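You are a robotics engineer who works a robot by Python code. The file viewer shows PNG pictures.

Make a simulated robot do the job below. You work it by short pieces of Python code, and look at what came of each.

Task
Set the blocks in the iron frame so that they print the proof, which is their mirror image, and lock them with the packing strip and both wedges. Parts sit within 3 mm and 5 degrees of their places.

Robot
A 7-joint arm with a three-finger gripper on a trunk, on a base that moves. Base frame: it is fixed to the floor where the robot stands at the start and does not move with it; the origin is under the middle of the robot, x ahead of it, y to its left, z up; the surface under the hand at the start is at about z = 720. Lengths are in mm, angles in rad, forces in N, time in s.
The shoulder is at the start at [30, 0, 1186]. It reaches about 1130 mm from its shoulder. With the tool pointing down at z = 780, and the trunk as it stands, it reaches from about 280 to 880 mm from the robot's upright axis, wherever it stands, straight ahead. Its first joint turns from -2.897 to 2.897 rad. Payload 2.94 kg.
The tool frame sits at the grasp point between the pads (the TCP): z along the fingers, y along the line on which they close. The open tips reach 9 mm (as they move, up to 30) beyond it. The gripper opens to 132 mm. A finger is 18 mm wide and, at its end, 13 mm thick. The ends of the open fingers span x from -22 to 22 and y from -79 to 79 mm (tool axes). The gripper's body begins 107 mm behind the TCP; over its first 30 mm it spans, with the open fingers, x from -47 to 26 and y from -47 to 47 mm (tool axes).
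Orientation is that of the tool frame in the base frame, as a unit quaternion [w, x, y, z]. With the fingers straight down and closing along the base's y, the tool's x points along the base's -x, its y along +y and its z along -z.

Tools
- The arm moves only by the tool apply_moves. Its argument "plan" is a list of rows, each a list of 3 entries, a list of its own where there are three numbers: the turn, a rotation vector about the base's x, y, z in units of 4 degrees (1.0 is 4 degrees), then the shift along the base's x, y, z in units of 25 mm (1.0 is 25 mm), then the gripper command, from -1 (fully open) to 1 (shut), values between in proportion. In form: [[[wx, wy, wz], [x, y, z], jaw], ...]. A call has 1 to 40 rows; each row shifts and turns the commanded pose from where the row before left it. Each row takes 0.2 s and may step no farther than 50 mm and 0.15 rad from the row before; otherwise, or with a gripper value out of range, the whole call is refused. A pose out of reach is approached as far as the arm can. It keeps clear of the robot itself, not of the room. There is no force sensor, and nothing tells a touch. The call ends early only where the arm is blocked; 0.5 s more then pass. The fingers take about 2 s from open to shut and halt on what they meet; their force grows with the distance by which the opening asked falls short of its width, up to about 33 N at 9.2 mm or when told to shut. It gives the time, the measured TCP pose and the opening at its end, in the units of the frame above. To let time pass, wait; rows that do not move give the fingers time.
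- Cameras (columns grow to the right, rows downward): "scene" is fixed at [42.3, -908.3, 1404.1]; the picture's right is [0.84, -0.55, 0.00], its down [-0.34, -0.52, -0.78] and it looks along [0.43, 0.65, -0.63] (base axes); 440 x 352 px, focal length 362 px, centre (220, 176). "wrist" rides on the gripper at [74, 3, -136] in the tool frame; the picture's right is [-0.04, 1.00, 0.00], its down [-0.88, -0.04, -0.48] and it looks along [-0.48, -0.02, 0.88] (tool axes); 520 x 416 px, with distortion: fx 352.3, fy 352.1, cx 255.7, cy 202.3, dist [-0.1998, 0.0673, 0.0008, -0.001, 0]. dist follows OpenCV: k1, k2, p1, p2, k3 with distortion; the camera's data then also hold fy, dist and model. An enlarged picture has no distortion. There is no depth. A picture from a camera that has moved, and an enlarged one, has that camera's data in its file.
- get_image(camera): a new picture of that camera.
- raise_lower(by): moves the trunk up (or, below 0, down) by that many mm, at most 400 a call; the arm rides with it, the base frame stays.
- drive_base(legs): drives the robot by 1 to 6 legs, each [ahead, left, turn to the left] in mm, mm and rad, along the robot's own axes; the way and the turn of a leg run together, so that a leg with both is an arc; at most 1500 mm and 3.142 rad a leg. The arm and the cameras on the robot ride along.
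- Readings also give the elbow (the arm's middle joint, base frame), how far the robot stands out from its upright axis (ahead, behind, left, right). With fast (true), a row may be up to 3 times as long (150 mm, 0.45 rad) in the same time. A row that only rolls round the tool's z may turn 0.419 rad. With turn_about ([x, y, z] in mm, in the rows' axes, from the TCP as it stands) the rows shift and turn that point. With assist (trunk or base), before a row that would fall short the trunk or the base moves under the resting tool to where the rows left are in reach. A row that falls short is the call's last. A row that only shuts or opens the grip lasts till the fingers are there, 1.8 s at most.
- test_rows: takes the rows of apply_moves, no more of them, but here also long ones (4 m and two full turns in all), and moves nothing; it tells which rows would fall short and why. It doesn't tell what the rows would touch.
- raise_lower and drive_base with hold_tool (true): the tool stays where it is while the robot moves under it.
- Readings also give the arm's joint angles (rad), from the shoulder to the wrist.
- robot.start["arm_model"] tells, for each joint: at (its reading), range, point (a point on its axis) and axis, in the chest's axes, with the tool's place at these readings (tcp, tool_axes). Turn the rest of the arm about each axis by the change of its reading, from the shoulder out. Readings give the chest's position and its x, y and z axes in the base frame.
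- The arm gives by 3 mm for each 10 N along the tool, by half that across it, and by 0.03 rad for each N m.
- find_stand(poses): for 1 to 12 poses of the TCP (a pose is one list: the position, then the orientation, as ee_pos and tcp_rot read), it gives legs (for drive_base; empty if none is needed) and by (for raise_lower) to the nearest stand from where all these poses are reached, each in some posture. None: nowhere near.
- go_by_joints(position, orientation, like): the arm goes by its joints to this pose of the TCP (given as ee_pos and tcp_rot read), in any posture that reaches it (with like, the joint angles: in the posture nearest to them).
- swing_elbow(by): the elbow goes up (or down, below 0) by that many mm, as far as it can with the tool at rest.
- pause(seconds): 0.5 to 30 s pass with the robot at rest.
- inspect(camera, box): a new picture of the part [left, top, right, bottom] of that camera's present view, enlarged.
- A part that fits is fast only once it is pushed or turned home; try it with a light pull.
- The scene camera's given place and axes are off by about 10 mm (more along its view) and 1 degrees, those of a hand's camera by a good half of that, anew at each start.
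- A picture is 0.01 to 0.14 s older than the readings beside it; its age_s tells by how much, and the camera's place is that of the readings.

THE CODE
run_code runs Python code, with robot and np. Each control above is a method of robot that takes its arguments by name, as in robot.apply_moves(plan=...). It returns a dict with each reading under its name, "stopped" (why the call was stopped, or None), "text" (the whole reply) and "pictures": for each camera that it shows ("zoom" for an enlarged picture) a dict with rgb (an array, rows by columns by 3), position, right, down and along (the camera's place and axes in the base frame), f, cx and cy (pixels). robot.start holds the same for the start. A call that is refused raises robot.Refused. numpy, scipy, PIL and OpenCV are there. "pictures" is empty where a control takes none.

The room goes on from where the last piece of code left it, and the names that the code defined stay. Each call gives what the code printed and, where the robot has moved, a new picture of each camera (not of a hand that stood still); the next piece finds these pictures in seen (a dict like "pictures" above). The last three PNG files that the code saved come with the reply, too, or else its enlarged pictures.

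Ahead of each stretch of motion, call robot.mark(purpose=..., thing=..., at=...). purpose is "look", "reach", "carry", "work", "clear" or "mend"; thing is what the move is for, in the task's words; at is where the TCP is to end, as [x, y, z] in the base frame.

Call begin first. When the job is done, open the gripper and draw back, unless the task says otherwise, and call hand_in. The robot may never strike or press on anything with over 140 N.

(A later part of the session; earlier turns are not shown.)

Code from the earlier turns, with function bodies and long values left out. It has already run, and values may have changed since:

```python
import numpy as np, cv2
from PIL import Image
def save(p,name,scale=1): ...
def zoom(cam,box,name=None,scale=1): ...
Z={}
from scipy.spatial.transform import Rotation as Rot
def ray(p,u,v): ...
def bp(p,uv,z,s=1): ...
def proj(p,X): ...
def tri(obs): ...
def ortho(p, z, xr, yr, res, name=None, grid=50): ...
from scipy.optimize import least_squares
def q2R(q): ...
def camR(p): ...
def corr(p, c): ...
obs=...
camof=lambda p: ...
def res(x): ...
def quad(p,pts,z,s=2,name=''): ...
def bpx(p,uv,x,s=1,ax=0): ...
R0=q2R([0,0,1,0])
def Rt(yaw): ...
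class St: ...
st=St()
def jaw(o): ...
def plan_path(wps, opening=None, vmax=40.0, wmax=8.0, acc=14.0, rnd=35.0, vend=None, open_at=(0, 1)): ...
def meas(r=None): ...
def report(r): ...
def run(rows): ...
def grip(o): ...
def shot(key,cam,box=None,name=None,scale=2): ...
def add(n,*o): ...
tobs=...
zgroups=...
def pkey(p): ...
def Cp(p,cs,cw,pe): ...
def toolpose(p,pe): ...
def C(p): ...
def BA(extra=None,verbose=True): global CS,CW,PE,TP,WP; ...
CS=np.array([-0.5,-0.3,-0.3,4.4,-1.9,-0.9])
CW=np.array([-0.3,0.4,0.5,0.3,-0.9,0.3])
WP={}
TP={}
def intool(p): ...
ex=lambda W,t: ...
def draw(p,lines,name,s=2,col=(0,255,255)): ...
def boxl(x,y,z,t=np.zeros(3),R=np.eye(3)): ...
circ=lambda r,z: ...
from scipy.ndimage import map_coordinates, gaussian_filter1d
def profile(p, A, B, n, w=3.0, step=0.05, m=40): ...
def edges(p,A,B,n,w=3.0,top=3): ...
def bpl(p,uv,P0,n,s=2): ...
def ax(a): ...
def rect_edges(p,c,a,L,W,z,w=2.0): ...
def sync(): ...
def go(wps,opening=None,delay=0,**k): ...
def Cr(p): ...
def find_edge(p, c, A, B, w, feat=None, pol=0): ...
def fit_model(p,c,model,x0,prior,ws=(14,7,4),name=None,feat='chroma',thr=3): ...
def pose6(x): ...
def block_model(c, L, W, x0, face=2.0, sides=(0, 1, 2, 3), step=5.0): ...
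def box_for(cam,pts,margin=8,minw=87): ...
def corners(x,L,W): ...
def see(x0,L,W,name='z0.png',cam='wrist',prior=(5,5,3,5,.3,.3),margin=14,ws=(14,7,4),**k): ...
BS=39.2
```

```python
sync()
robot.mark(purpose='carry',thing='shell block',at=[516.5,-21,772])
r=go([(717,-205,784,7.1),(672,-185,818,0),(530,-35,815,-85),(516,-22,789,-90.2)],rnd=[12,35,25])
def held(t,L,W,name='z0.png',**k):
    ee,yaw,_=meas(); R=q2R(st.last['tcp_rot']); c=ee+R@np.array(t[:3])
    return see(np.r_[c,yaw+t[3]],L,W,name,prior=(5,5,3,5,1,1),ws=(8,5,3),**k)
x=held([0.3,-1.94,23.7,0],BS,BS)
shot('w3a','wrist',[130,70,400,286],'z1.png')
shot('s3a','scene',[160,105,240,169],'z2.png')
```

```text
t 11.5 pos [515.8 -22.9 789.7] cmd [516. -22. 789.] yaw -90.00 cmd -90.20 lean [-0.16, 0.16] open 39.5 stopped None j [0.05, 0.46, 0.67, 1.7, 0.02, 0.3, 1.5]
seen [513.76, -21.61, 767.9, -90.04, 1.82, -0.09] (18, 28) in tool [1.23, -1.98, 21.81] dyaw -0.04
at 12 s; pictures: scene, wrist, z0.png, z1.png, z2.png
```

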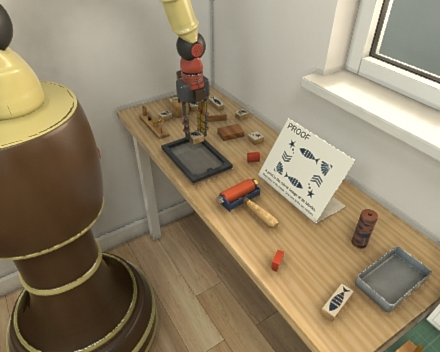

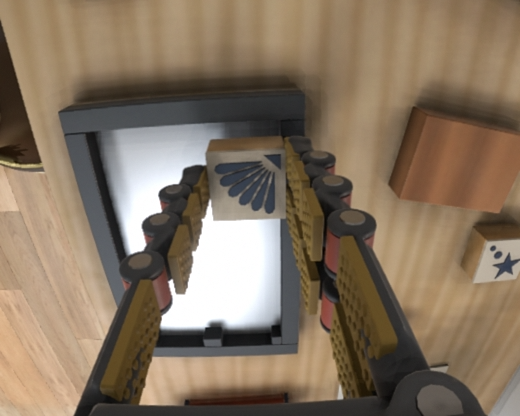

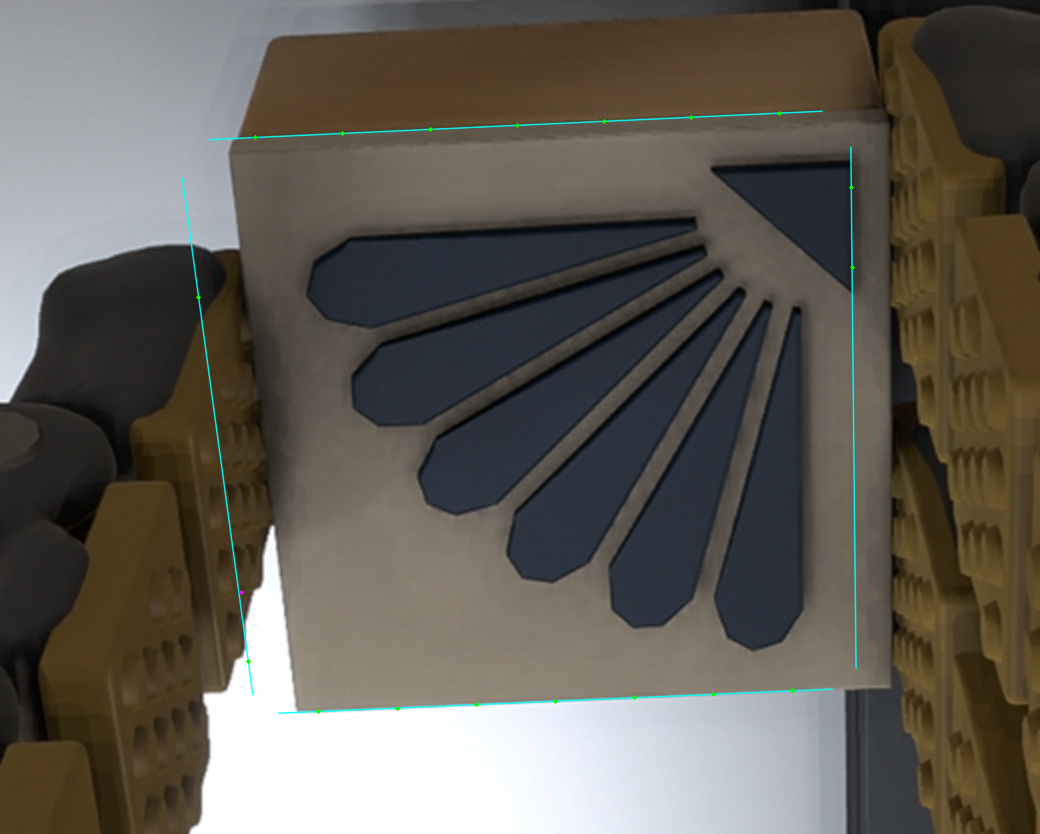

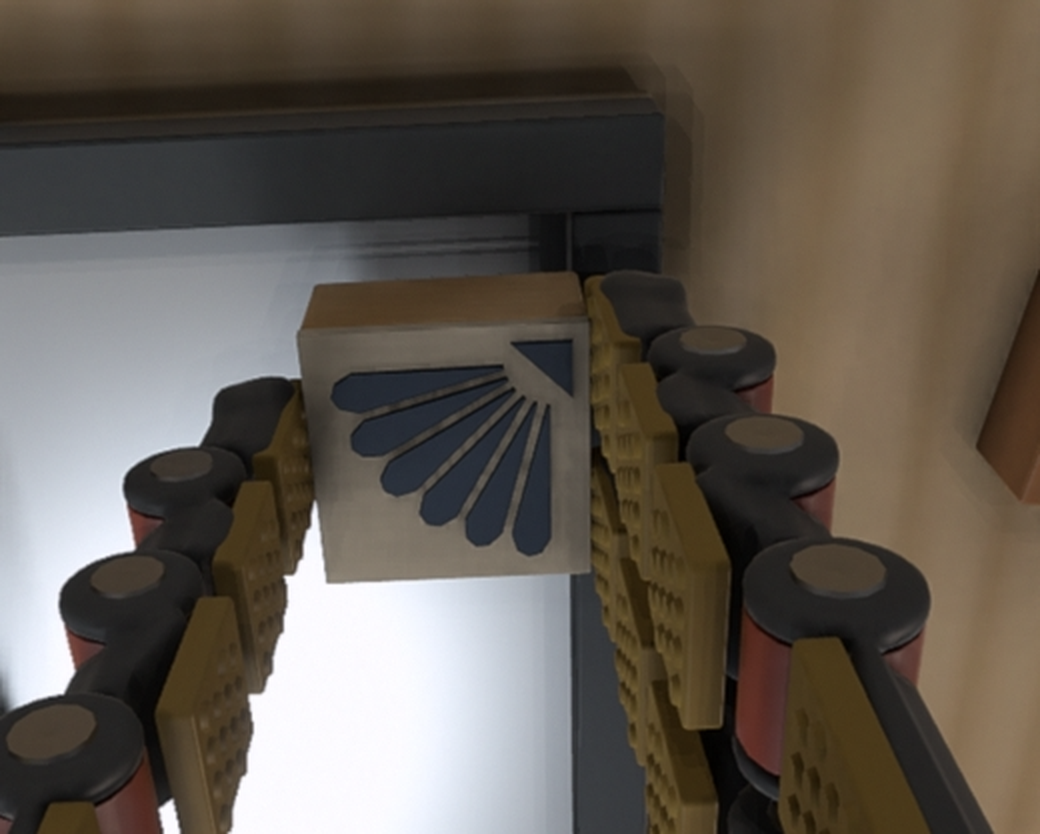

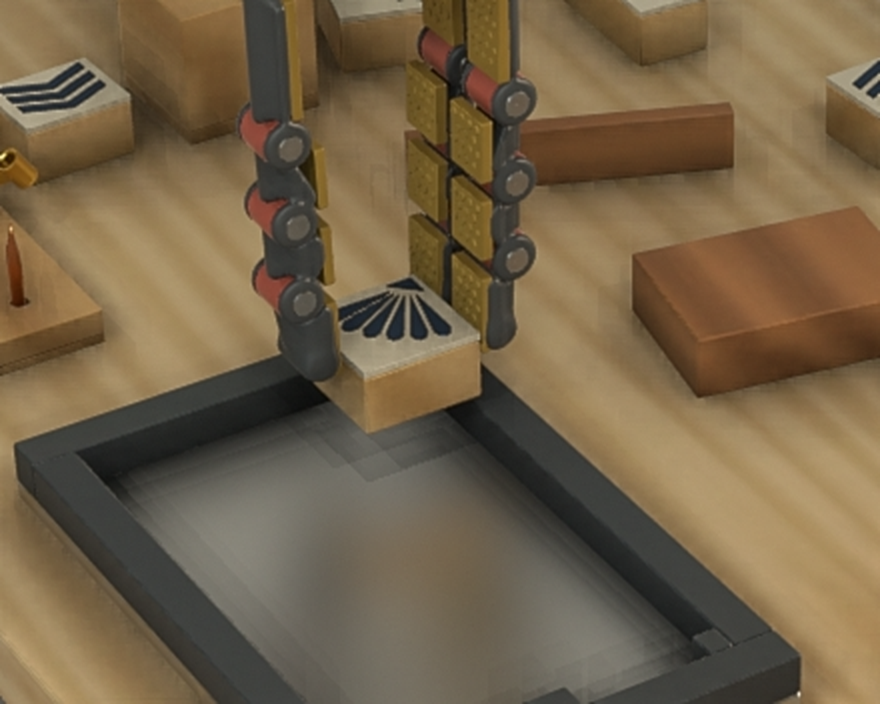

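```python
for k in ['d','w1a','w1g','w2a','w2b','w3a','tmp']:
    p=Z[k]; print(k,np.round(p['R'].T@(p['position']-p['ee']),2).tolist(),np.round(p['R'].T@p['along'],4).tolist(),np.round(p['R'].T@p['right'],4).tolist(),p['ee'],p['position'])
r=robot.get_image(camera='wrist'); print(r['text']); print({k:v for k,v in r.items() if k not in('pictures','text')})
print({k:v for k,v in seen['wrist'].items() if k!='rgb'})
```

```text
d [71.9, 2.3, -135.9] [-0.475, -0.0207, 0.8797] [-0.0439, 0.9991, -0.0003] [ 413.8 -277.1  956.7] [ 341.9 -274.8 1092.6]
w1a [73.13, 3.88, -137.3] [-0.4757, -0.0208, 0.8794] [-0.0441, 0.9991, -0.0003] [ 589.3 -201.   901.5] [ 516.1 -202.8 1038.8]
w1g [73.13, 3.88, -137.3] [-0.4757, -0.0208, 0.8794] [-0.0441, 0.9991, -0.0003] [ 589.3 -201.   901.5] [ 516.1 -202.8 1038.8]
w2a [73.8, 1.2, -137.31] [-0.475, -0.0225, 0.8797] [-0.0435, 0.999, 0.002] [ 713.  -204.6  779.9] [ 640.8 -213.2  917.8]
w2b [73.8, 1.2, -137.31] [-0.475, -0.0225, 0.8797] [-0.0435, 0.999, 0.002] [ 713.  -204.6  779.9] [ 640.8 -213.2  917.8]
w3a [73.59, 3.91, -136.4] [-0.4738, -0.0178, 0.8804] [-0.0411, 0.9992, -0.0019] [515.8 -22.9 789.7] [520.1  50.3 926.3]
tmp [73.59, 3.91, -136.4] [-0.4738, -0.0178, 0.8804] [-0.0411, 0.9992, -0.0019] [515.8 -22.9 789.7] [520.1  50.3 926.3]
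taken
{'stopped': None, 'taken': ''}
{'position': array([520.1,  50.3, 926.3]), 'right': array([ 1., -0., -0.]), 'down': array([-0. , -0.9,  0.5]), 'along': array([-0. , -0.5, -0.9]), 'f': 352.3, 'cx': 255.7, 'cy': 202.3, 'fy': 352.1, 'dist': array([-0.2,  0.1,  0. , -0. ,  0. ]), 'model': 'radial', 'age_s': 0.049}
at 12 s; pictures: none, as the robot has not moved
```

```python
shot('w3b','wrist',[50,80,170,176],'z0.png')
shot('w3c','wrist',[140,290,310,400],'z1.png')
shot('w3d','wrist',[385,100,520,300],'z2.png')
```

```text
at 12 s; pictures: z0.png, z1.png, z2.png
```

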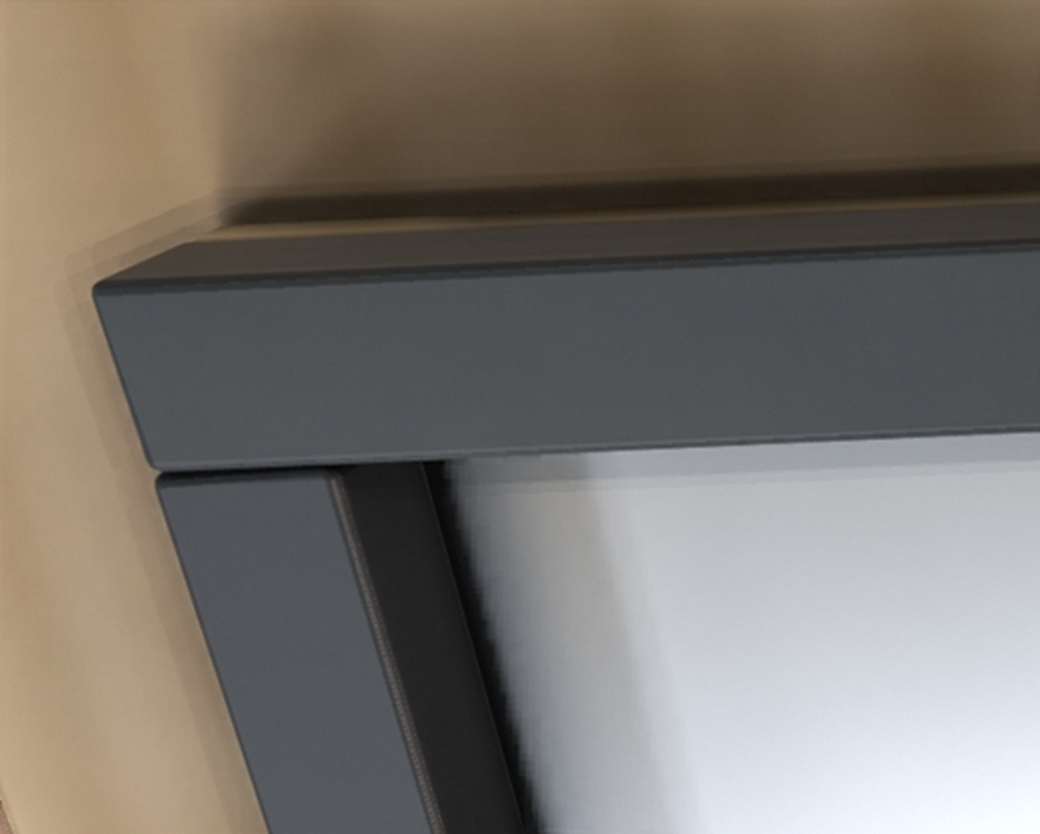

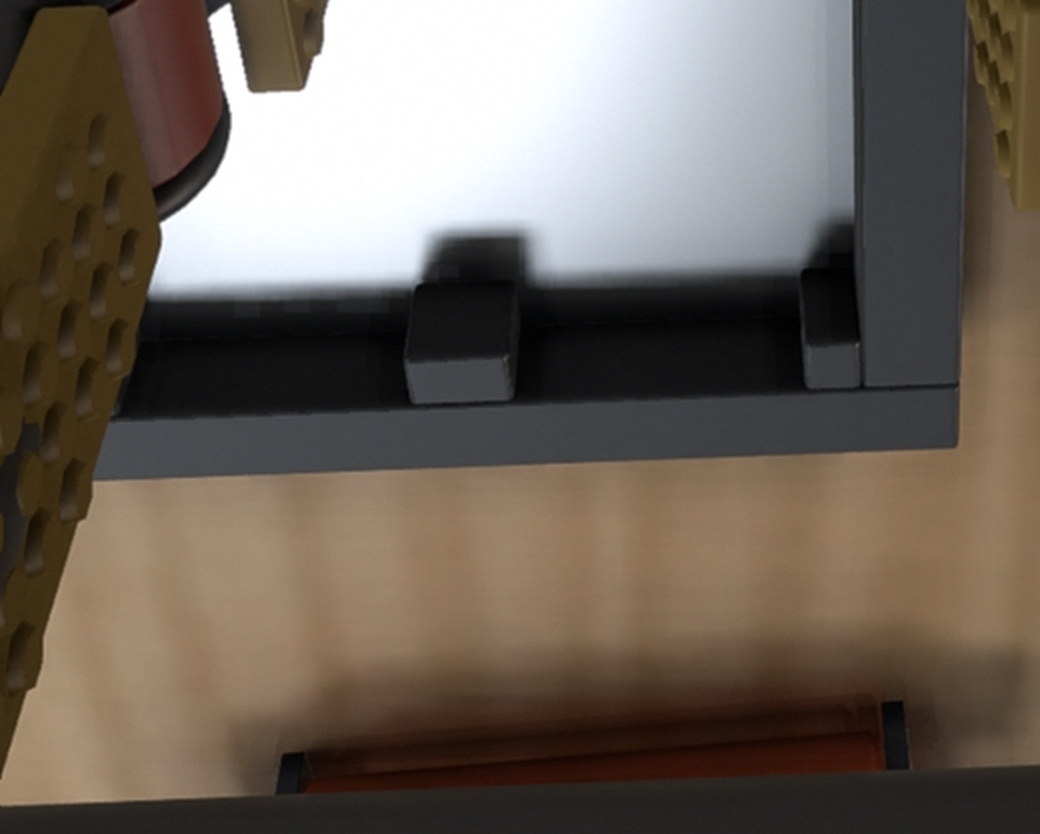

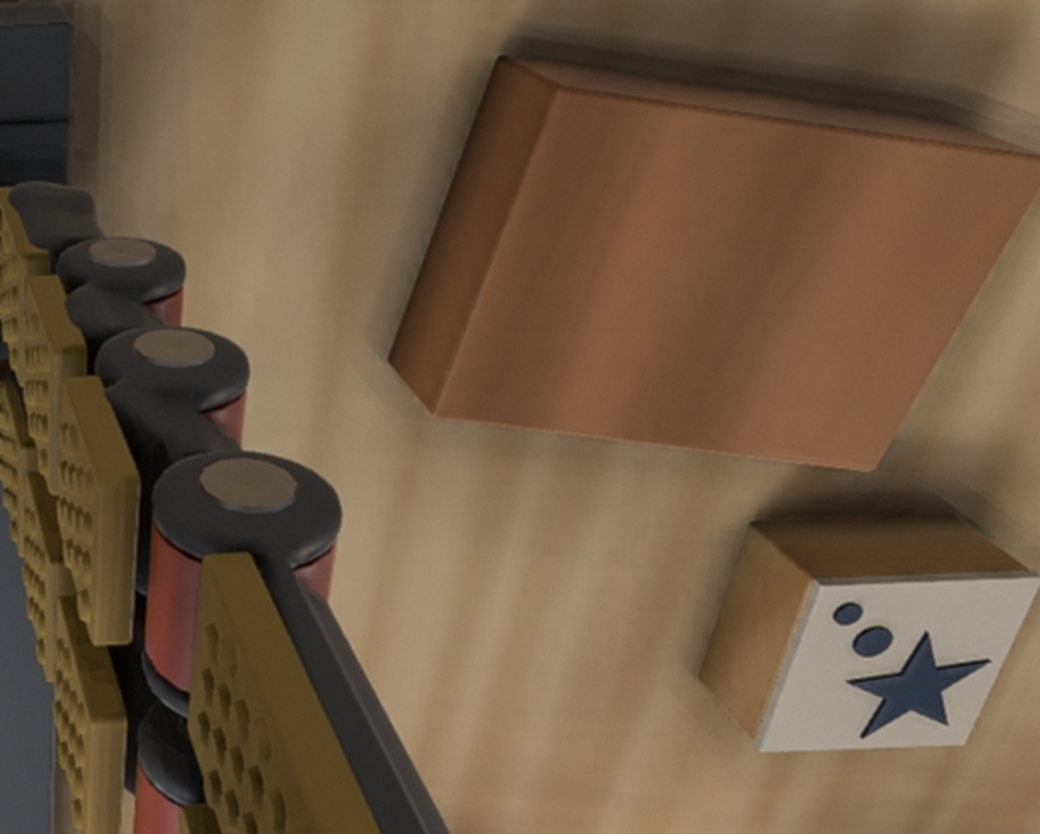

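```python
ws_=[Z[k] for k in ['d','w1a','w2a','w3a']]
MP=np.mean([p['R'].T@(p['position']-p['ee']) for p in ws_],0)
def orth(M): U,_,Vt=np.linalg.svd(M); return U@Vt
MR=orth(np.mean([p['R'].T@camR(p) for p in ws_],0)); print(MP)
def tool_from_cam(p): R=orth(camR(p))@MR.T; return np.array(p['position'])-R@MP,R
cmap={}
for k,p in Z.items():
    if camof(p)=='wrist': cmap[tuple(np.round(p['ee'],1))]=tool_from_cam(p)
for k,p in Z.items():
    if 'ee_read' not in p: p['ee_read']=p['ee'].copy(); p['ee'],p['R']=cmap[tuple(np.round(p['ee'],1))]
def now():
    return tool_from_cam(robot.get_image(camera='wrist')['pictures']['wrist'])
def shot(key,cam,box=None,name=None,scale=2):
    r=robot.inspect(camera=cam,box=[float(b) for b in box]) if box is not None else robot.get_image(camera=cam)
    p=r['pictures']['zoom' if box is not None else cam]; p['ee'],p['R']=tool_from_cam(p) if cam=='wrist' else now(); p['ee_read']=np.array(st.last['ee_pos']); Z[key]=p
    if name: save(p,name,scale)
    return p
add('F_nl',('w3b',(91,286))); add('F_inl',('w3b',(339,467))); add('F_fl',('w3a',(665,111))); add('F_ifl',('w3a',(569,211)))
add('F_fr',('w3c',(958,447))); add('lug1',('w3c',(404,361))); add('lug2',('w3c',(509,356))); add('lug4',('w3c',(803,345)))
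add('F_ifr',('w3c',(863,387)),('w1c',(120,296)),('j',(253,740))); zgroups[0]+=['F_ifr']
add('b1',('w3d',(558,88))); add('b4',('w3d',(436,416))); add('b4b',('w3d',(388,360)))
add('s1',('w3d',(817,584))); add('s4',('w3d',(761,752))); add('s3',('w3d',(965,745))); add('dot1',('w3d',(848,614))); add('dot2',('w3d',(873,641))); add('s4b',('w3d',(700,679)))
tobs['k1']=[('s3a',(411,277)),('w3a',(588,319))]; tobs['k2']=[('s3a',(479,337)),('w3a',(591,572))]; tobs['k3']=[('s3a',(366,373)),('w3a',(329,582))]
TP['k1']=np.array([19.6,19.6,24]);TP['k2']=np.array([-19.6,19.6,24]);TP['k3']=np.array([-19.6,-19.6,24])
import inspect as _i
PE={}
BA(ex,False)
for n in ['F_nl','F_inl','F_fl','F_ifl','F_fr','F_ifr','lug1','lug2','lug3','lug4','s1','s3','s4b','b1','b2','b4','A+','T+','oA+','k1','k2','k3']: print(n,(WP|TP)[n])
```

```text
[  73.1    2.8 -136.7]
  off w3d s1 [4.7 1. ]
cost 100.90986594950246 CS [-0.48, -0.29, -0.28, -1.85, -0.83, -9.74] CW [-0.32, 0.48, 0.67, 2.95, -4.08, -3.74] sd [0.06, 0.06, 0.08, 0.19, 0.27, 0.54]
pose (np.float64(415.0), np.float64(-277.7), np.float64(955.9)) [0.01, 0.03, 0.09, -0.57, 0.54, 0.42]
pose (np.float64(517.3), np.float64(-22.3), np.float64(789.3)) [-0.02, -0.01, -0.14, -0.18, -0.84, 0.19]
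pose (np.float64(589.3), np.float64(-200.0), np.float64(902.1)) [-0.0, -0.0, -0.01, 0.61, -0.67, -0.81]
pose (np.float64(712.6), np.float64(-206.6), np.float64(780.5)) [0.01, -0.02, 0.0, 0.16, 1.21, -0.05]
F_nl [410.3  16.9 737.5]
F_inl [423.9   3.1 737.4]
F_fl [550.3  16.4 737.4]
F_ifl [536.6   2.4 737.5]
F_fr [ 548.7 -196.   737.5]
F_ifr [ 535.3 -182.4  737.5]
lug1 [ 471.6 -173.1  737.5]
lug2 [ 486.  -172.9  737.4]
lug3 [ 429.9 -172.8  737.6]
lug4 [ 527.4 -173.1  737.9]
s1 [685.7 -88.2 740.4]
s3 [ 724.7 -128.   740.6]
s4b [ 685.5 -127.6  719. ]
b1 [621.2   3.5 739.5]
b2 [698.1 -11.1 739.6]
b4 [611.2 -50.  739.7]
A+ [21.6 28.2 30. ]
T+ [  8.9 -28.2  30. ]
oA+ [21.6 66.1  9. ]
k1 [18.3 19.5 25. ]
k2 [-21.5  19.5  24.9]
k3 [-20.8 -19.4  24.4]
at 12 s; pictures: none, as the robot has not moved
```

```python
import types
_c=BA.__code__
BA.__code__=_c
src_pe=np.array([.1,.1,.12,.7,.7,.7])
def BA(extra=None,verbose=False):
    global CS,CW,PE,WP,TP
    names=list(obs); tn=list(tobs)
    keys=sorted({k for d in (obs,tobs) for n in d for k,_ in d[n]}); poses=sorted({pkey(Z[k]) for k in keys})
    X0=[WP[n] if n in WP else tri([(C(Z[k]),uv,2) for k,uv in obs[n]])[0] for n in names]; T0=[TP[n] for n in tn]
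    nP=len(poses); o1=12+6*nP; o2=o1+3*len(names)
    byk={k:([(i,uv) for i,n in enumerate(names) for kk,uv in obs[n] if kk==k],[(i,uv) for i,n in enumerate(tn) for kk,uv in tobs[n] if kk==k]) for k in keys}
    pi={k:poses.index(pkey(Z[k])) for k in keys}
    def res(x,dbg=False):
        pe=x[12:o1].reshape(-1,6); X=x[o1:o2].reshape(-1,3); T=x[o2:].reshape(-1,3); r=[]
        for k in keys:
            c=Cp(Z[k],x[:6],x[6:12],pe[pi[k]]); a,b=byk[k]; t,R=toolpose(Z[k],pe[pi[k]])
            P=[X[i] for i,_ in a]+[t+R@T[i] for i,_ in b]; e=proj(c,P)*2-np.array([uv for _,uv in a+b]); r.append(e.ravel()/1.5)
            if dbg:
                for n,ee in zip([names[i] for i,_ in a]+[tn[i] for i,_ in b],e):
                    if np.abs(ee).max()>3.5: print('  off',k,n,ee)
        r+=[x[:3]/0.8,x[3:6]/10,x[6:9]/0.45,x[9:12]/4,(pe/src_pe).ravel()]
        W=dict(zip(names,X)); t=dict(zip(tn,T))
        for g in zgroups:
            z=np.array([W[n][2] for n in g]); r.append((z-z.mean())/0.2)
        r.append(np.array([t['A+'][0]+t['B-'][0],t['A-'][0]+t['B+'][0],t['T+'][0]+t['T-'][0],t['oA+'][0]+t['oB-'][0],t['oA-'][0]+t['oB+'][0],
           t['A+'][2]-t['B-'][2],t['A-'][2]-t['B+'][2],t['A+'][2]-t['A-'][2],t['T+'][2]-t['T-'][2],t['T+'][2]-t['A+'][2],t['T+'][1]+t['A+'][1],t['T-'][1]+t['B-'][1],t['A+'][1]-t['B-'][1],
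           t['pA3'][1]+t['pT3'][1],t['pA2'][1]+t['pT2'][1],t['pA3'][2]-t['pT3'][2],t['pA2'][2]-t['pT2'][2],t['pA3'][0]-t['opA3'][0],t['pA3'][0]-t['pA2'][0],t['pT3'][0]-t['pT2'][0],t['oA+'][2]-t['oB-'][2]])/0.2)
        r.append(np.array([t['sc1'][1]-t['sc2'][1],t['sc3'][1]-t['sc4'][1],t['sc1'][1]-t['sc3'][1],t['sc1'][2]-t['sc2'][2]])/.5)
        if extra: r.append(np.array(extra(W,t)))
        return np.concatenate(r)
    x0=np.r_[CS,CW,np.concatenate([PE.get(p,np.zeros(6)) for p in poses]),np.ravel(X0),np.ravel(T0)]
    s=least_squares(res,x0,loss='soft_l1',f_scale=2.0,max_nfev=25); x=s.x; res(x,True)
    CS=x[:6].copy(); CW=x[6:12].copy(); PE=dict(zip(poses,x[12:o1].reshape(-1,6))); WP=dict(zip(names,x[o1:o2].reshape(-1,3))); TP=dict(zip(tn,x[o2:].reshape(-1,3)))
    sd=np.sqrt(np.diag(np.linalg.pinv(s.jac.T@s.jac)))
    print('cost',s.cost,'CS',np.round(CS,2).tolist(),'CW',np.round(CW,2).tolist(),'sd',np.round(sd[6:12],2).tolist())
    for p in poses: print('pose',np.array(p[:3]),np.round(PE[p],2).tolist())
ex=lambda W,t:[(t['oA+'][2]-9)/0.4,(t['oB-'][2]-9)/0.4,(t['A+'][1]-28.1)/0.3,(t['oA+'][1]-65.9)/0.3]
BA(ex)
for n in ['F_nl','F_inl','F_fl','F_ifl','F_fr','F_ifr','lug1','lug2','lug3','lug4','s1','s2','s3','s4','s4b','b1','b2','b4','w1','st1','st2','A+','T+','oA+','k1','k2','k3']: print(n,np.round((WP|TP)[n],2).tolist())
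for k in ['d','w1a','w2a','w3a']:
    p=Z[k]; print(k,'fit',p['ee']+PE[pkey(p)][3:],'cam',p['ee'],'read',p['ee_read'])
```

```text
off w3d s1 [4.6 0.9]
cost 82.84874817310424 CS [-0.49, -0.31, -0.26, -1.41, -1.23, -9.16] CW [-0.29, 0.47, 0.64, 2.98, -3.98, -3.7] sd [0.08, 0.08, 0.1, 0.22, 0.31, 0.56]
pose [ 415.  -277.7  955.9] [0.01, 0.01, 0.08, -0.41, 0.65, 0.49]
pose [517.3 -22.3 789.3] [-0.02, -0.02, -0.17, -0.24, -1.26, 0.39]
pose [ 589.3 -200.   902.1] [0.01, 0.0, -0.01, 0.71, -0.64, -0.88]
pose [ 712.6 -206.6  780.5] [0.02, -0.01, 0.02, 0.03, 1.28, -0.12]
F_nl [410.32, 16.59, 737.84]
F_inl [423.87, 2.77, 737.81]
F_fl [550.22, 16.02, 737.77]
F_ifl [536.53, 2.04, 737.86]
F_fr [548.52, -196.04, 737.84]
F_ifr [535.21, -182.42, 737.86]
lug1 [471.55, -173.17, 737.81]
lug2 [485.98, -173.01, 737.74]
lug3 [429.95, -172.8, 737.87]
lug4 [527.27, -173.15, 738.2]
s1 [685.41, -88.51, 740.74]
s2 [724.63, -89.06, 740.83]
s3 [724.27, -128.21, 740.89]
s4 [684.98, -127.78, 740.75]
s4b [685.2, -127.72, 719.38]
b1 [620.99, 3.13, 739.92]
b2 [697.72, -11.53, 739.93]
b4 [610.95, -50.27, 740.06]
w1 [612.94, -181.6, 747.95]
st1 [699.48, 65.29, 740.91]
st2 [697.39, 59.4, 740.92]
A+ [21.61, 28.2, 29.97]
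T+ [8.94, -28.22, 30.0]
oA+ [21.66, 66.04, 9.01]
k1 [18.31, 19.42, 24.84]
k2 [-21.39, 19.49, 24.72]
k3 [-20.68, -19.43, 24.21]
d fit [ 414.6 -277.   956.4] cam [ 415.  -277.7  955.9] read [ 413.8 -277.1  956.7]
w1a fit [ 590.  -200.6  901.3] cam [ 589.3 -200.   902.1] read [ 589.3 -201.   901.5]
w2a fit [ 712.6 -205.3  780.4] cam [ 712.6 -206.6  780.5] read [ 713.  -204.6  779.9]
w3a fit [517.1 -23.5 789.7] cam [517.3 -22.3 789.3] read [515.8 -22.9 789.7]
at 12 s; pictures: none, as the robot has not moved
```

```python
FW,FL,FT=112.6,184.6,13.65   # inside width, inside length, wall
FX=np.array([530.2-50,2.4,737.85,-0.38,0,0])  # origin: middle of the left wall's inner top edge
def frame_segs(cpos,dims=None):
    W,L,T=dims or (FW,FL,FT); S=[]
    def line(a,b,n,inner):
        a=np.array(a,float);b=np.array(b,float); n=np.array(n,float); vis=(cpos-a)@n>0
        if vis and not inner: return
        m=int(np.linalg.norm(b-a)/7); e=np.linspace(0,1,m+1)
        for u,v in zip(e[:-1],e[1:]): S.append((a+(b-a)*u,a+(b-a)*v,n,vis))
    line((-W/2+1,0,0),(W/2-1,0,0),(0,-1,0),1); line((-W/2+9,-L,0),(-9,-L,0),(0,1,0),1); line((9,-L,0),(W/2-9,-L,0),(0,1,0),1)
    line((W/2,-1,0),(W/2,-L+11,0),(-1,0,0),1); line((-W/2,-1,0),(-W/2,-L+11,0),(1,0,0),1)
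    line((-W/2-T+1,T,0),(W/2+T-1,T,0),(0,1,0),0); line((-W/2-T+1,-L-T,0),(W/2+T-1,-L-T,0),(0,-1,0),0)
    line((W/2+T,T-1,0),(W/2+T,-L-T+1,0),(1,0,0),0); line((-W/2-T,T-1,0),(-W/2-T,-L-T+1,0),(-1,0,0),0)
    return S
PL={}  # placed parts in frame coordinates: name -> (x,y,ztop,Lx,Ly)
def hits_box(o,P,lo,hi):
    d=P-o; d=np.where(np.abs(d)<1e-9,1e-9,d); t0=(np.array(lo)-o)/d; t1=(np.array(hi)-o)/d
    a=np.minimum(t0,t1).max(); b=np.maximum(t0,t1).min(); return a<b and a<0.999 and b>0
HELD=None
def occluded(p,c,P,fx=None,skip=None):
    R=p['R']; o=R.T@(c['position']-p['ee']); q=R.T@(P-p['ee']); h=st.last['opening']/2
    B=[((-24,h-1,-55),(24,h+21,31)),((-11,-h-21,-55),(11,-h+1,31)),((-24,h-1,-110),(24,max(h+21,50),-50)),((-11,-max(h+21,50),-110),(11,-h+1,-50)),((-47,-47,-170),(20,47,-105))]
    if HELD is not None: B.append(HELD)
    if any(hits_box(o,q,lo,hi) for lo,hi in B): return True
    t,Rf=pose6(FX if fx is None else fx); o=Rf.T@(c['position']-t); q=Rf.T@(P-t)
    return any(hits_box(o,q,(x-a/2-.7,y-b/2-.7,-12),(x+a/2+.7,y+b/2+.7,z+.7)) for n,(x,y,z,a,b) in PL.items() if n!=skip)
def locate(name=None,free=False):
    global FS
    full=shot('full','wrist'); cf=Cr(full); t,R=pose6(FX); S=frame_segs(R.T@(cf['position']-t))
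    S=[s for s in S if not any(occluded(full,cf,t+R@q) for q in (s[0],s[1],(s[0]+s[1])/2))]
    mid=np.array([t+R@(s[0]+s[1])/2 for s in S]); front=(mid-cf['position'])@cf['along']>30; uv=proj(cf,mid)
    ok=front&(uv[:,0]>10)&(uv[:,0]<510)&(uv[:,1]>10)&(uv[:,1]<395)&(np.linalg.norm(np.cross(mid-cf['position'],cf['along']),axis=1)<1.1*((mid-cf['position'])@cf['along']))
    S=[s for s,o in zip(S,ok) if o]; uv=uv[ok]; tiles={}
    for i,u in enumerate(uv): tiles.setdefault((int(u[0]//130),int(u[1]//104)),[]).append(i)
    pics=[]
    for (a,b),idx in tiles.items():
        c=np.clip([a*130+65,b*104+52],[85,68],[435,348]); p=shot('t','wrist',[c[0]-85,c[1]-68,c[0]+85,c[1]+68]); pics.append((p,Cr(p),idx))
    x=FX.copy(); pr=np.array([1.5,1.5,.8,.25,.12,.12])
    if free: x=np.r_[x,FW,FL,FT]; pr=np.r_[pr,1,1,1]
    x0=x.copy()
    def seg(x,i):
        t,R=pose6(x); q=np.array(S[i][:2])
        if free:
            q=q.copy(); n=S[i][2]; out=(abs(q[0,0])>FW/2+5 and n[0]!=0) or (n[1]!=0 and (q[0,1]>5 or q[0,1]<-FL-5))
            if n[0]!=0: q[:,0]+=np.sign(q[0,0])*((x[6]-FW)/2+out*(x[8]-FT))
            elif q[0,1]<-50: q[:,1]-=(x[7]-FL)+out*(x[8]-FT)
            else: q[:,1]+=out*(x[8]-FT)
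        return q@R.T+t
    for w in (12,6,3):
        E=[]
        for p,c,idx in pics:
            for i in idx:
                e=find_edge(p,c,*seg(x,i),w)
                if e is not None and e[1]>2.5: E.append((c,i,e[0],0.9 if S[i][3] else 0.35))
        def res(x):
            r=[]
            for c,i,e,sd in E:
                a,b=proj(c,seg(x,i)); d=(b-a)/np.linalg.norm(b-a); r.append((e-a)@np.array([-d[1],d[0]])/sd)
            return np.r_[r,(x-x0)/pr]
        x=least_squares(res,x,loss='cauchy',f_scale=1.5).x
    r=res(x)[:len(E)]; FS=x[:6].copy()
    print('frame seen at',np.round(x,2).tolist(),'inliers',int((np.abs(r)<2.5).sum()),'of',len(S),'x-edges',sum(1 for e,q in zip(E,r) if abs(q)<2.5 and S[e[1]][2][0]!=0))
    if name:
        im=cv2.resize(np.ascontiguousarray(full['rgb'].astype(np.uint8)),None,fx=2,fy=2,interpolation=cv2.INTER_CUBIC)
        for (c,i,e,sd),q in zip(E,r): cv2.circle(im,tuple(np.round(proj(cf,seg(x,i).mean(0))[0]*2-.5).astype(int).tolist()),2,(0,255,0) if abs(q)<2.5 else (255,0,255),-1)
        Image.fromarray(im).save(name)
    return x
def inF(x):
    t,R=pose6(FS); tb,Rb=pose6(x); Q=R.T@Rb; e=np.degrees([np.arctan2(Q[1,0],Q[0,0])]); n=Q[:,2]
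    return np.r_[R.T@(tb-t),e,np.degrees([-n[1],n[0]])]
def see(x0,L,W,name='z0.png',cam='wrist',prior=(5,5,3,5,.3,.3),margin=14,ws=(14,7,4),**k):
    x0=np.r_[x0,np.zeros(6-len(x0))]; p=shot('tmp',cam,box_for(cam,corners(x0,L,W),margin)); c=Cr(p)
    x,q=fit_model(p,c,block_model(c,L,W,x0,**k),x0,prior,name=name,ws=ws)
    t=p['R'].T@(x[:3]-p['ee']); E=p['R']@R0.T; yaw=np.degrees(np.arctan2(E[1,0],E[0,0]))
    global INTOOL; INTOOL=np.r_[t,(x[3]-yaw+45)%90-45]
    print('seen',np.round(x,2).tolist(),q,'in tool',np.round(INTOOL,2).tolist())
    return x
def held(t,L,W,name='z0.png',ws=(8,5,3),**k):
    # L along the tool's x, W along its y
    ee,R=now(); E=R@R0.T; yaw=np.degrees(np.arctan2(E[1,0],E[0,0]))
    return see(np.r_[ee+R@np.array(t[:3]),yaw+t[3]],L,W,name,prior=(5,5,3,5,1,1),ws=ws,**k)
HELD=((-23,-21,23),(21,21,47))
locate(None,True)
locate('z1.png')
x=held([-1.2,0,24.6,0],BS,BS); print('in frame',np.round(inF(x),2).tolist())
# floor depth from the inner wall's foot
t,R=pose6(FS)
print('floor',bpl(Cr(Z['w3b']),[(423,464),(521,830)],t+R@[-FW/2,0,0],R[:,0])[:,2]-t[2], bpl(Cr(Z['w3c']),[(417,285),(513,281)],t+R@[0,-FL+9.4,0],R[:,1])[:,2]-t[2], bpl(Cr(Z['w3b']),[(186,242),(213,228)],t+R@[0,FT,0],R[:,1])[:,2]-t[2])
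```

```text
frame seen at [479.88, 3.63, 737.15, -0.17, -0.11, -0.15, 111.97, 184.08, 14.05] inliers 80 of 82 x-edges 49
frame seen at [479.96, 3.67, 737.34, -0.2, -0.04, -0.09] inliers 76 of 82 x-edges 44
seen [517.21, -23.06, 766.16, -90.04, 0.36, -0.27] (28, 28) in tool [-0.9, -0.07, 23.11, -0.16]
in frame [37.39, -26.62, 28.75, -89.84, 0.4, -0.17]
floor [-13.2 -12.6] [-12.8 -12.8] [-14.3 -19.4]
at 12 s; pictures: z1.png, z0.png
```

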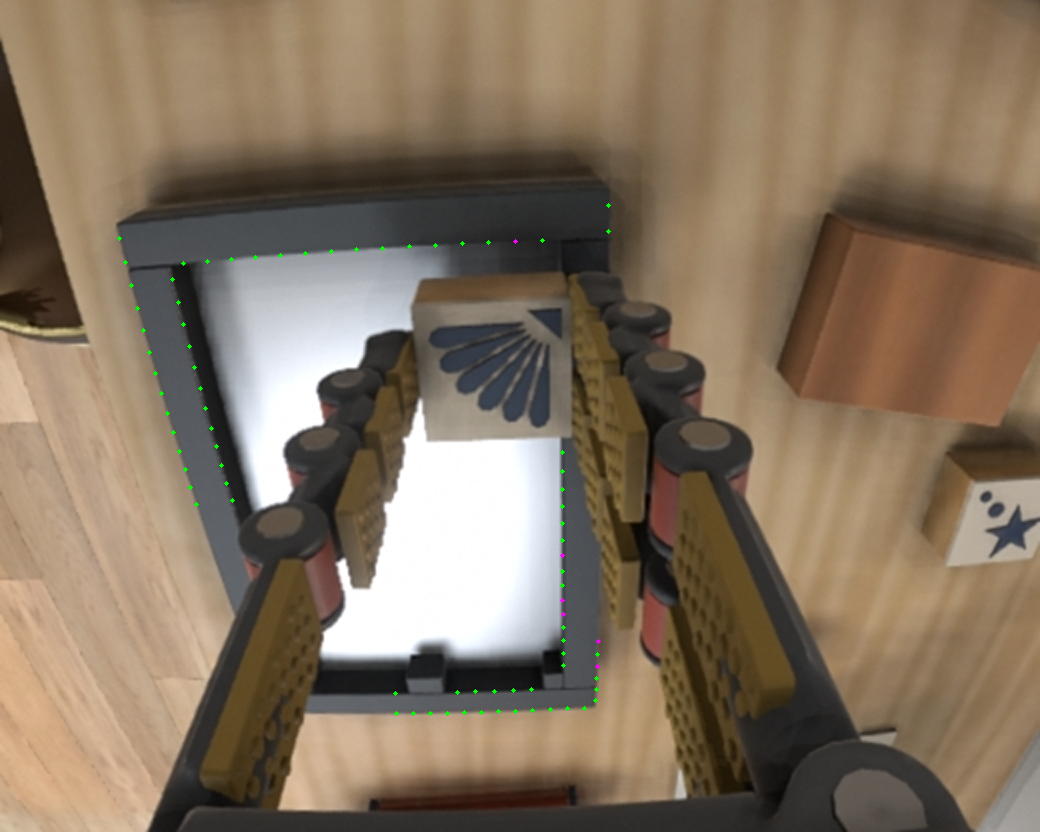

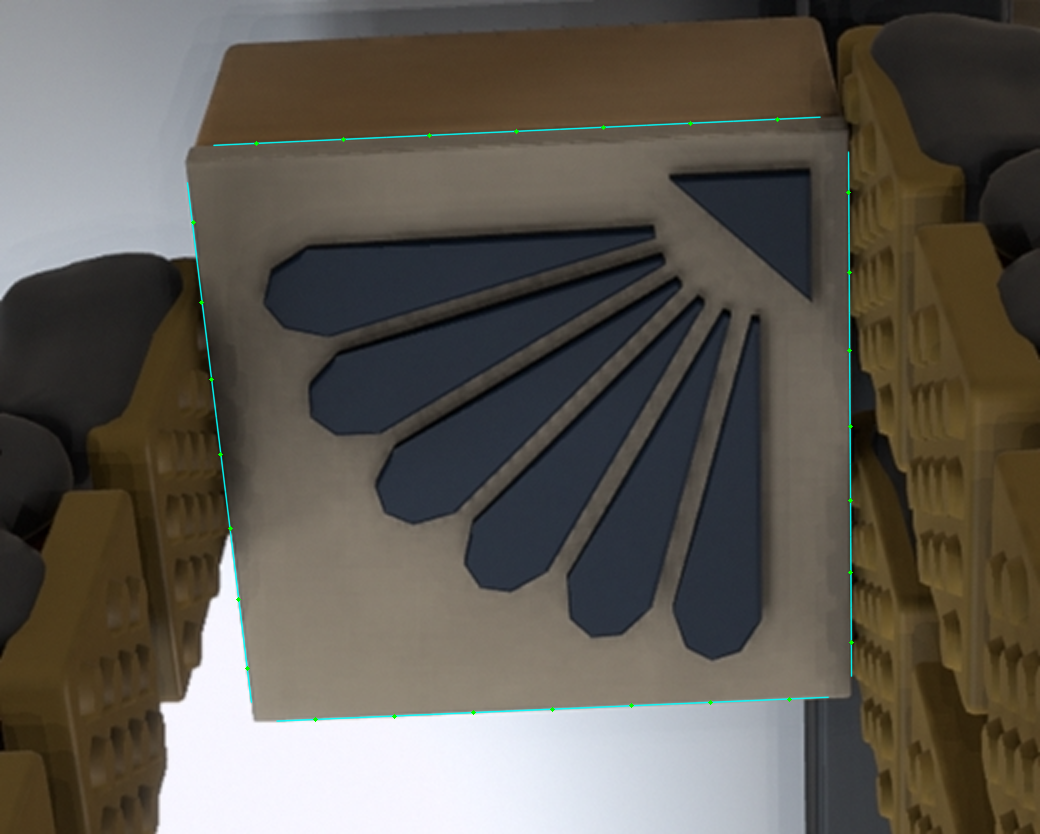

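```python
FW,FL,FT=112.1,184.2,14.0; FX=np.array([480.1,2.6,737.6,-0.28,0,0])
def rel(ds,**k):
    # waypoints as offsets (frame axes) from the commanded pose
    R=pose6(FX)[1]; b=st.pos.copy(); y=st.yaw
    return go([np.r_[b+R@np.array(d[:3],float),y+(d[3] if len(d)>3 else 0)] for d in ds],**k)
r=rel([(-2.5,3.5,-5,-0.1),(-2.4,5.2,-18.3,-0.1)],vmax=8,acc=4,rnd=3)
locate(); x=held([-0.9,0,23.4,0],BS,BS); print('in frame',np.round(inF(x),2).tolist())
```

```text
t 12.7 pos [514.4 -17.4 770. ] cmd [513.6 -16.8 770.7] yaw -90.00 cmd -90.30 lean [-0.16, 0.16] open 39.5 stopped None j [0.04, 0.5, 0.69, 1.68, 0.02, 0.27, 1.51]
frame seen at [479.52, 2.86, 737.26, -0.14, -0.38, -0.11] inliers 69 of 72 x-edges 40
seen [515.43, -18.97, 748.2, -90.14, 0.3, -0.08] (28, 28) in tool [-0.89, -0.09, 23.09, -0.17]
in frame [35.99, -21.82, 10.73, -90.0, 0.67, 0.03]
at 13 s; pictures: scene, wrist, z0.png
```

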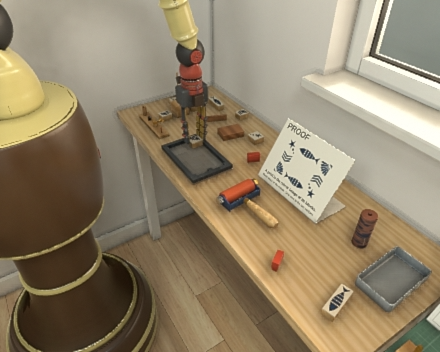

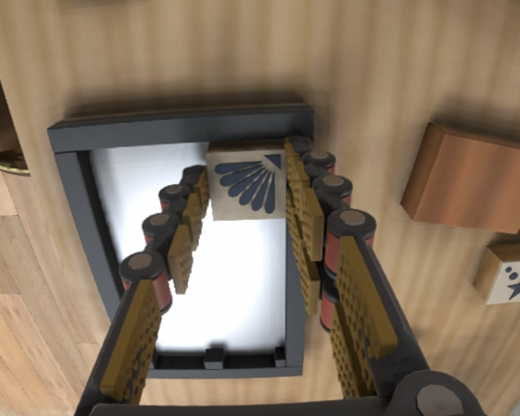

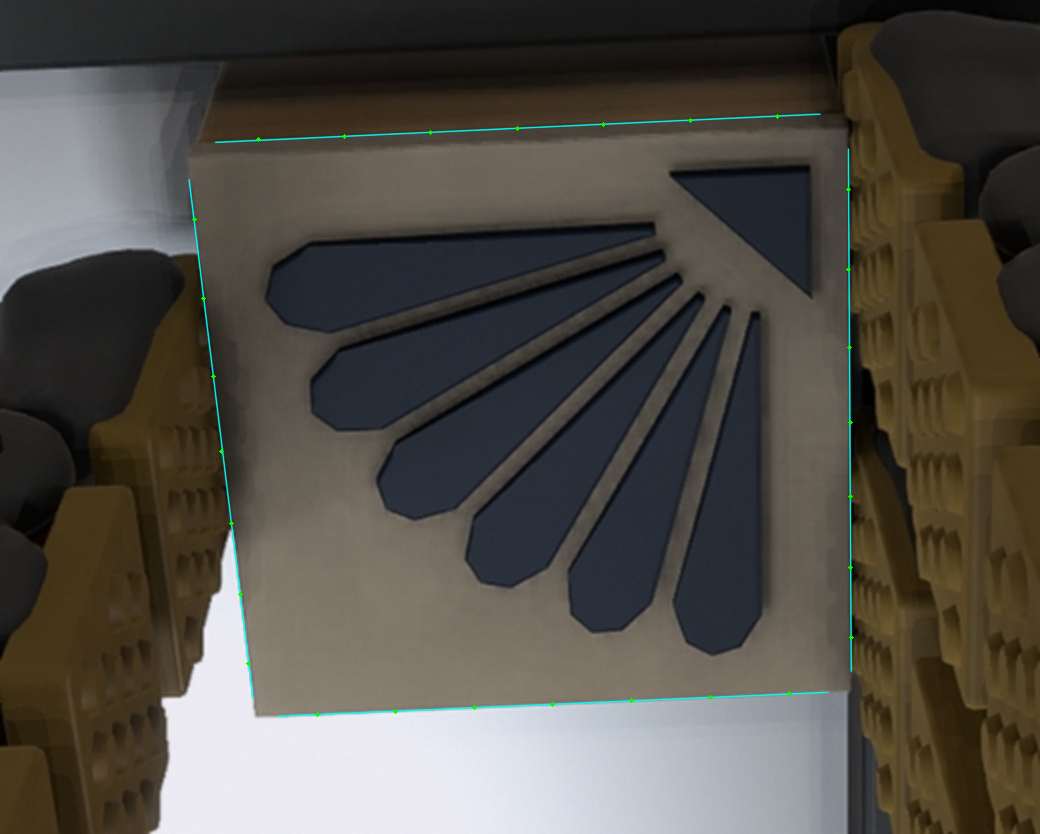

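```python
r=rel([(0.2,2.0,-2.1)],vmax=3,acc=3)
locate(); x=held([-0.9,0,23.1,0],BS,BS); print('in frame',np.round(inF(x),2).tolist())
```

```text
t 13.2 pos [514.5 -17.  769.9] cmd [513.8 -14.8 768.6] yaw -90.00 cmd -90.30 lean [-0.08, 0.08] open 39.5 stopped None j [0.04, 0.5, 0.69, 1.68, 0.01, 0.27, 1.52]
frame seen at [479.54, 2.8, 736.88, -0.04, -0.43, -0.12] inliers 70 of 73 x-edges 41
seen [515.62, -18.55, 747.79, -90.04, 0.16, -0.11] (28, 28) in tool [-0.88, -0.09, 23.07, -0.16]
in frame [36.12, -21.41, 10.67, -90.0, 0.59, 0.01]
at 13 s; pictures: scene, wrist, z0.png
```

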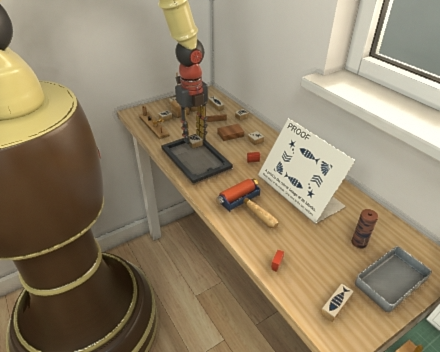

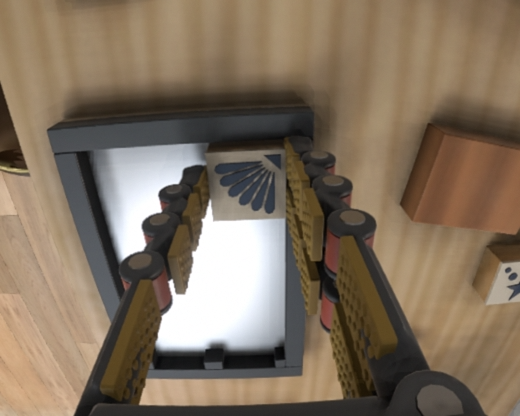

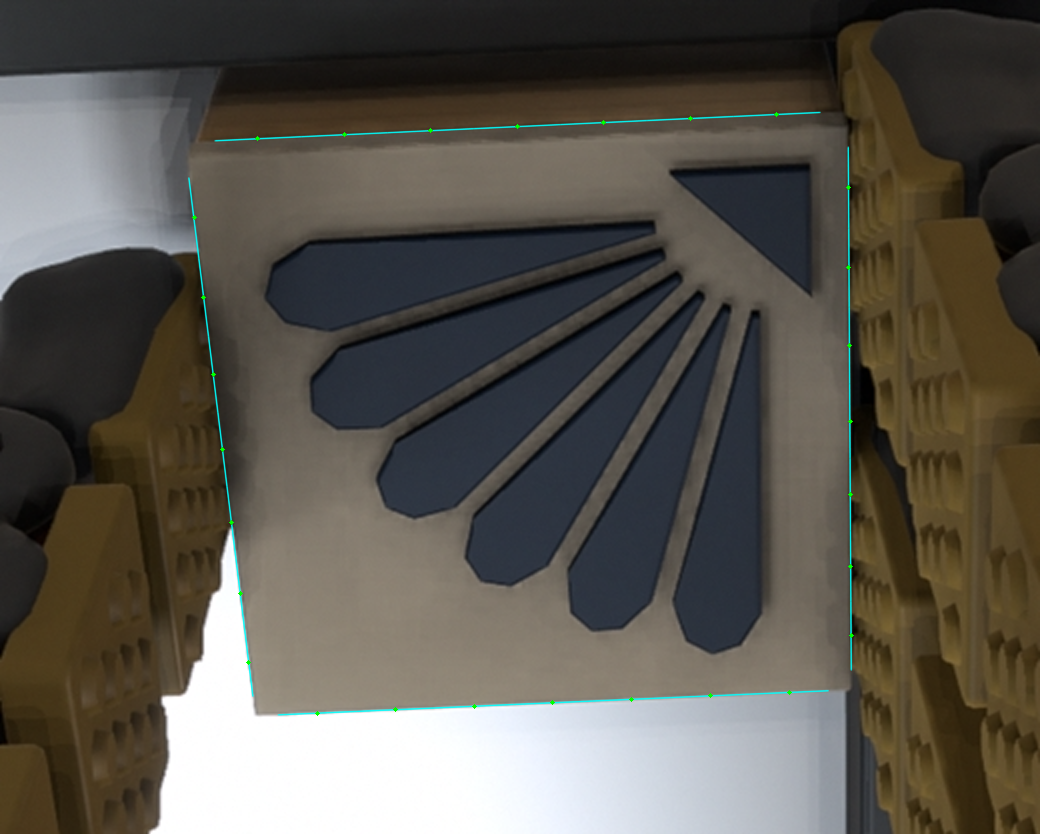

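```python
locate(); x=held([-0.9,0,23.1,0],BS,BS); print('in frame',np.round(inF(x),2).tolist())
shot('s4a','scene',[160,115,233,173],'z1.png')
print(now())
```

```text
frame seen at [479.54, 2.8, 736.88, -0.04, -0.43, -0.13] inliers 71 of 73 x-edges 42
seen [515.62, -18.55, 747.79, -90.04, 0.16, -0.1] (28, 28) in tool [-0.88, -0.09, 23.07, -0.17]
in frame [36.12, -21.41, 10.67, -90.01, 0.6, 0.03]
(array([515.8, -17.7, 770.9]), array([[-0.,  1., -0.],
       [ 1.,  0.,  0.],
       [ 0., -0., -1.]]))
at 13 s; pictures: z0.png, z1.png
```

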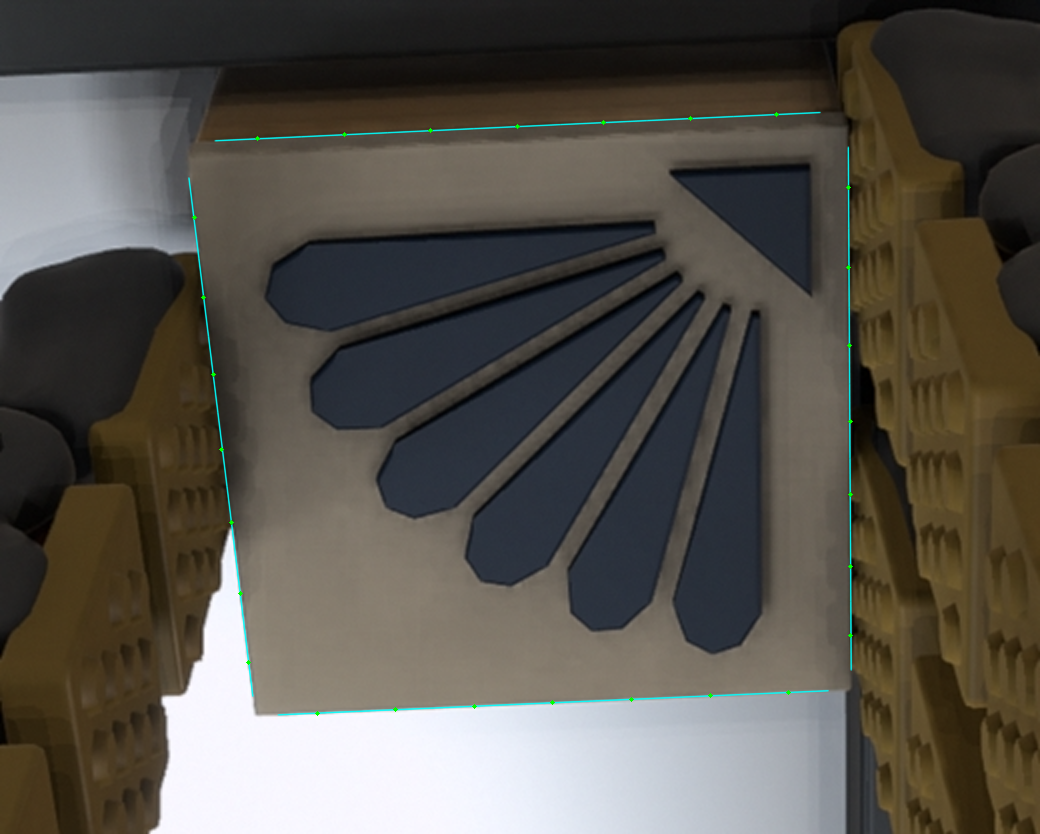

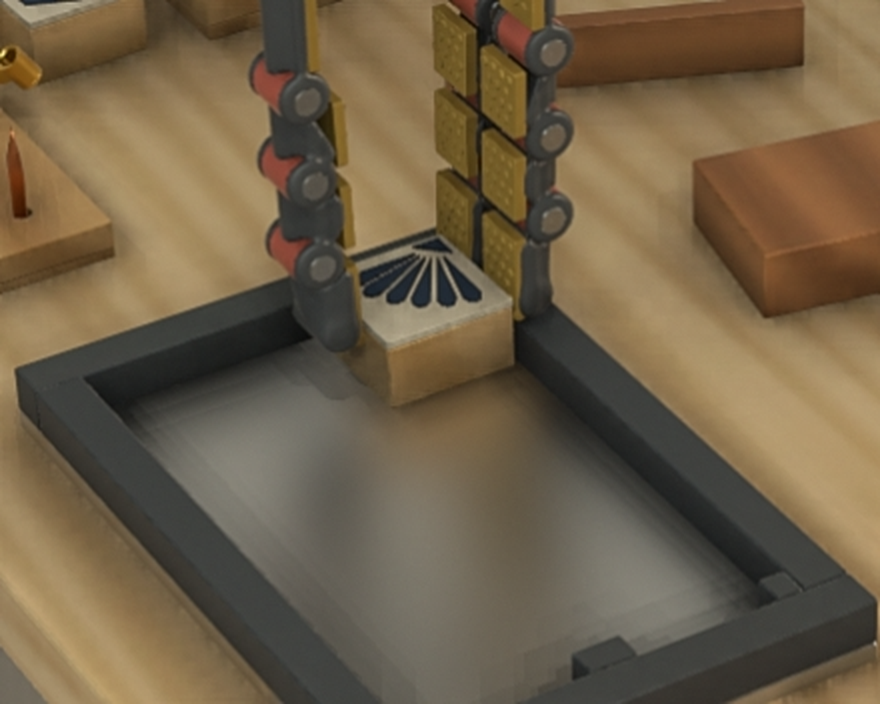

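```python
robot.mark(purpose='clear',thing='shell block',at=[516,-17,810])
r=grip(48)
HELD=None; PL['shell1']=(36.1,-21,8.8,39.2,39.2)
locate(); t,R=pose6(FS); x=see(np.r_[t+R@[36.1,-20.8,9],-90],BS,BS,ws=(10,5,3)); print('in frame',np.round(inF(x),2).tolist())
ee,Rr=now(); print('tool in frame',R.T@(ee-t))
```

```text
t 14.0 pos [515.5 -17.9 769.3] cmd [513.8 -14.8 768.6] yaw -89.92 cmd -90.30 lean [0.0, 0.0] open 48.1 stopped None j [0.04, 0.5, 0.69, 1.68, 0.0, 0.27, 1.53]
frame seen at [480.21, 2.44, 737.91, -0.08, 0.27, -0.18] inliers 72 of 89 x-edges 37
seen [516.57, -16.8, 748.67, -90.38, 3.31, 0.44] (25, 28) in tool [-1.65, -0.07, 21.53, -0.39]
in frame [36.42, -19.15, 10.73, -90.33, 3.04, 0.62]
tool in frame [ 36.6 -17.4  32.2]
at 14 s; pictures: scene, wrist, z0.png
```

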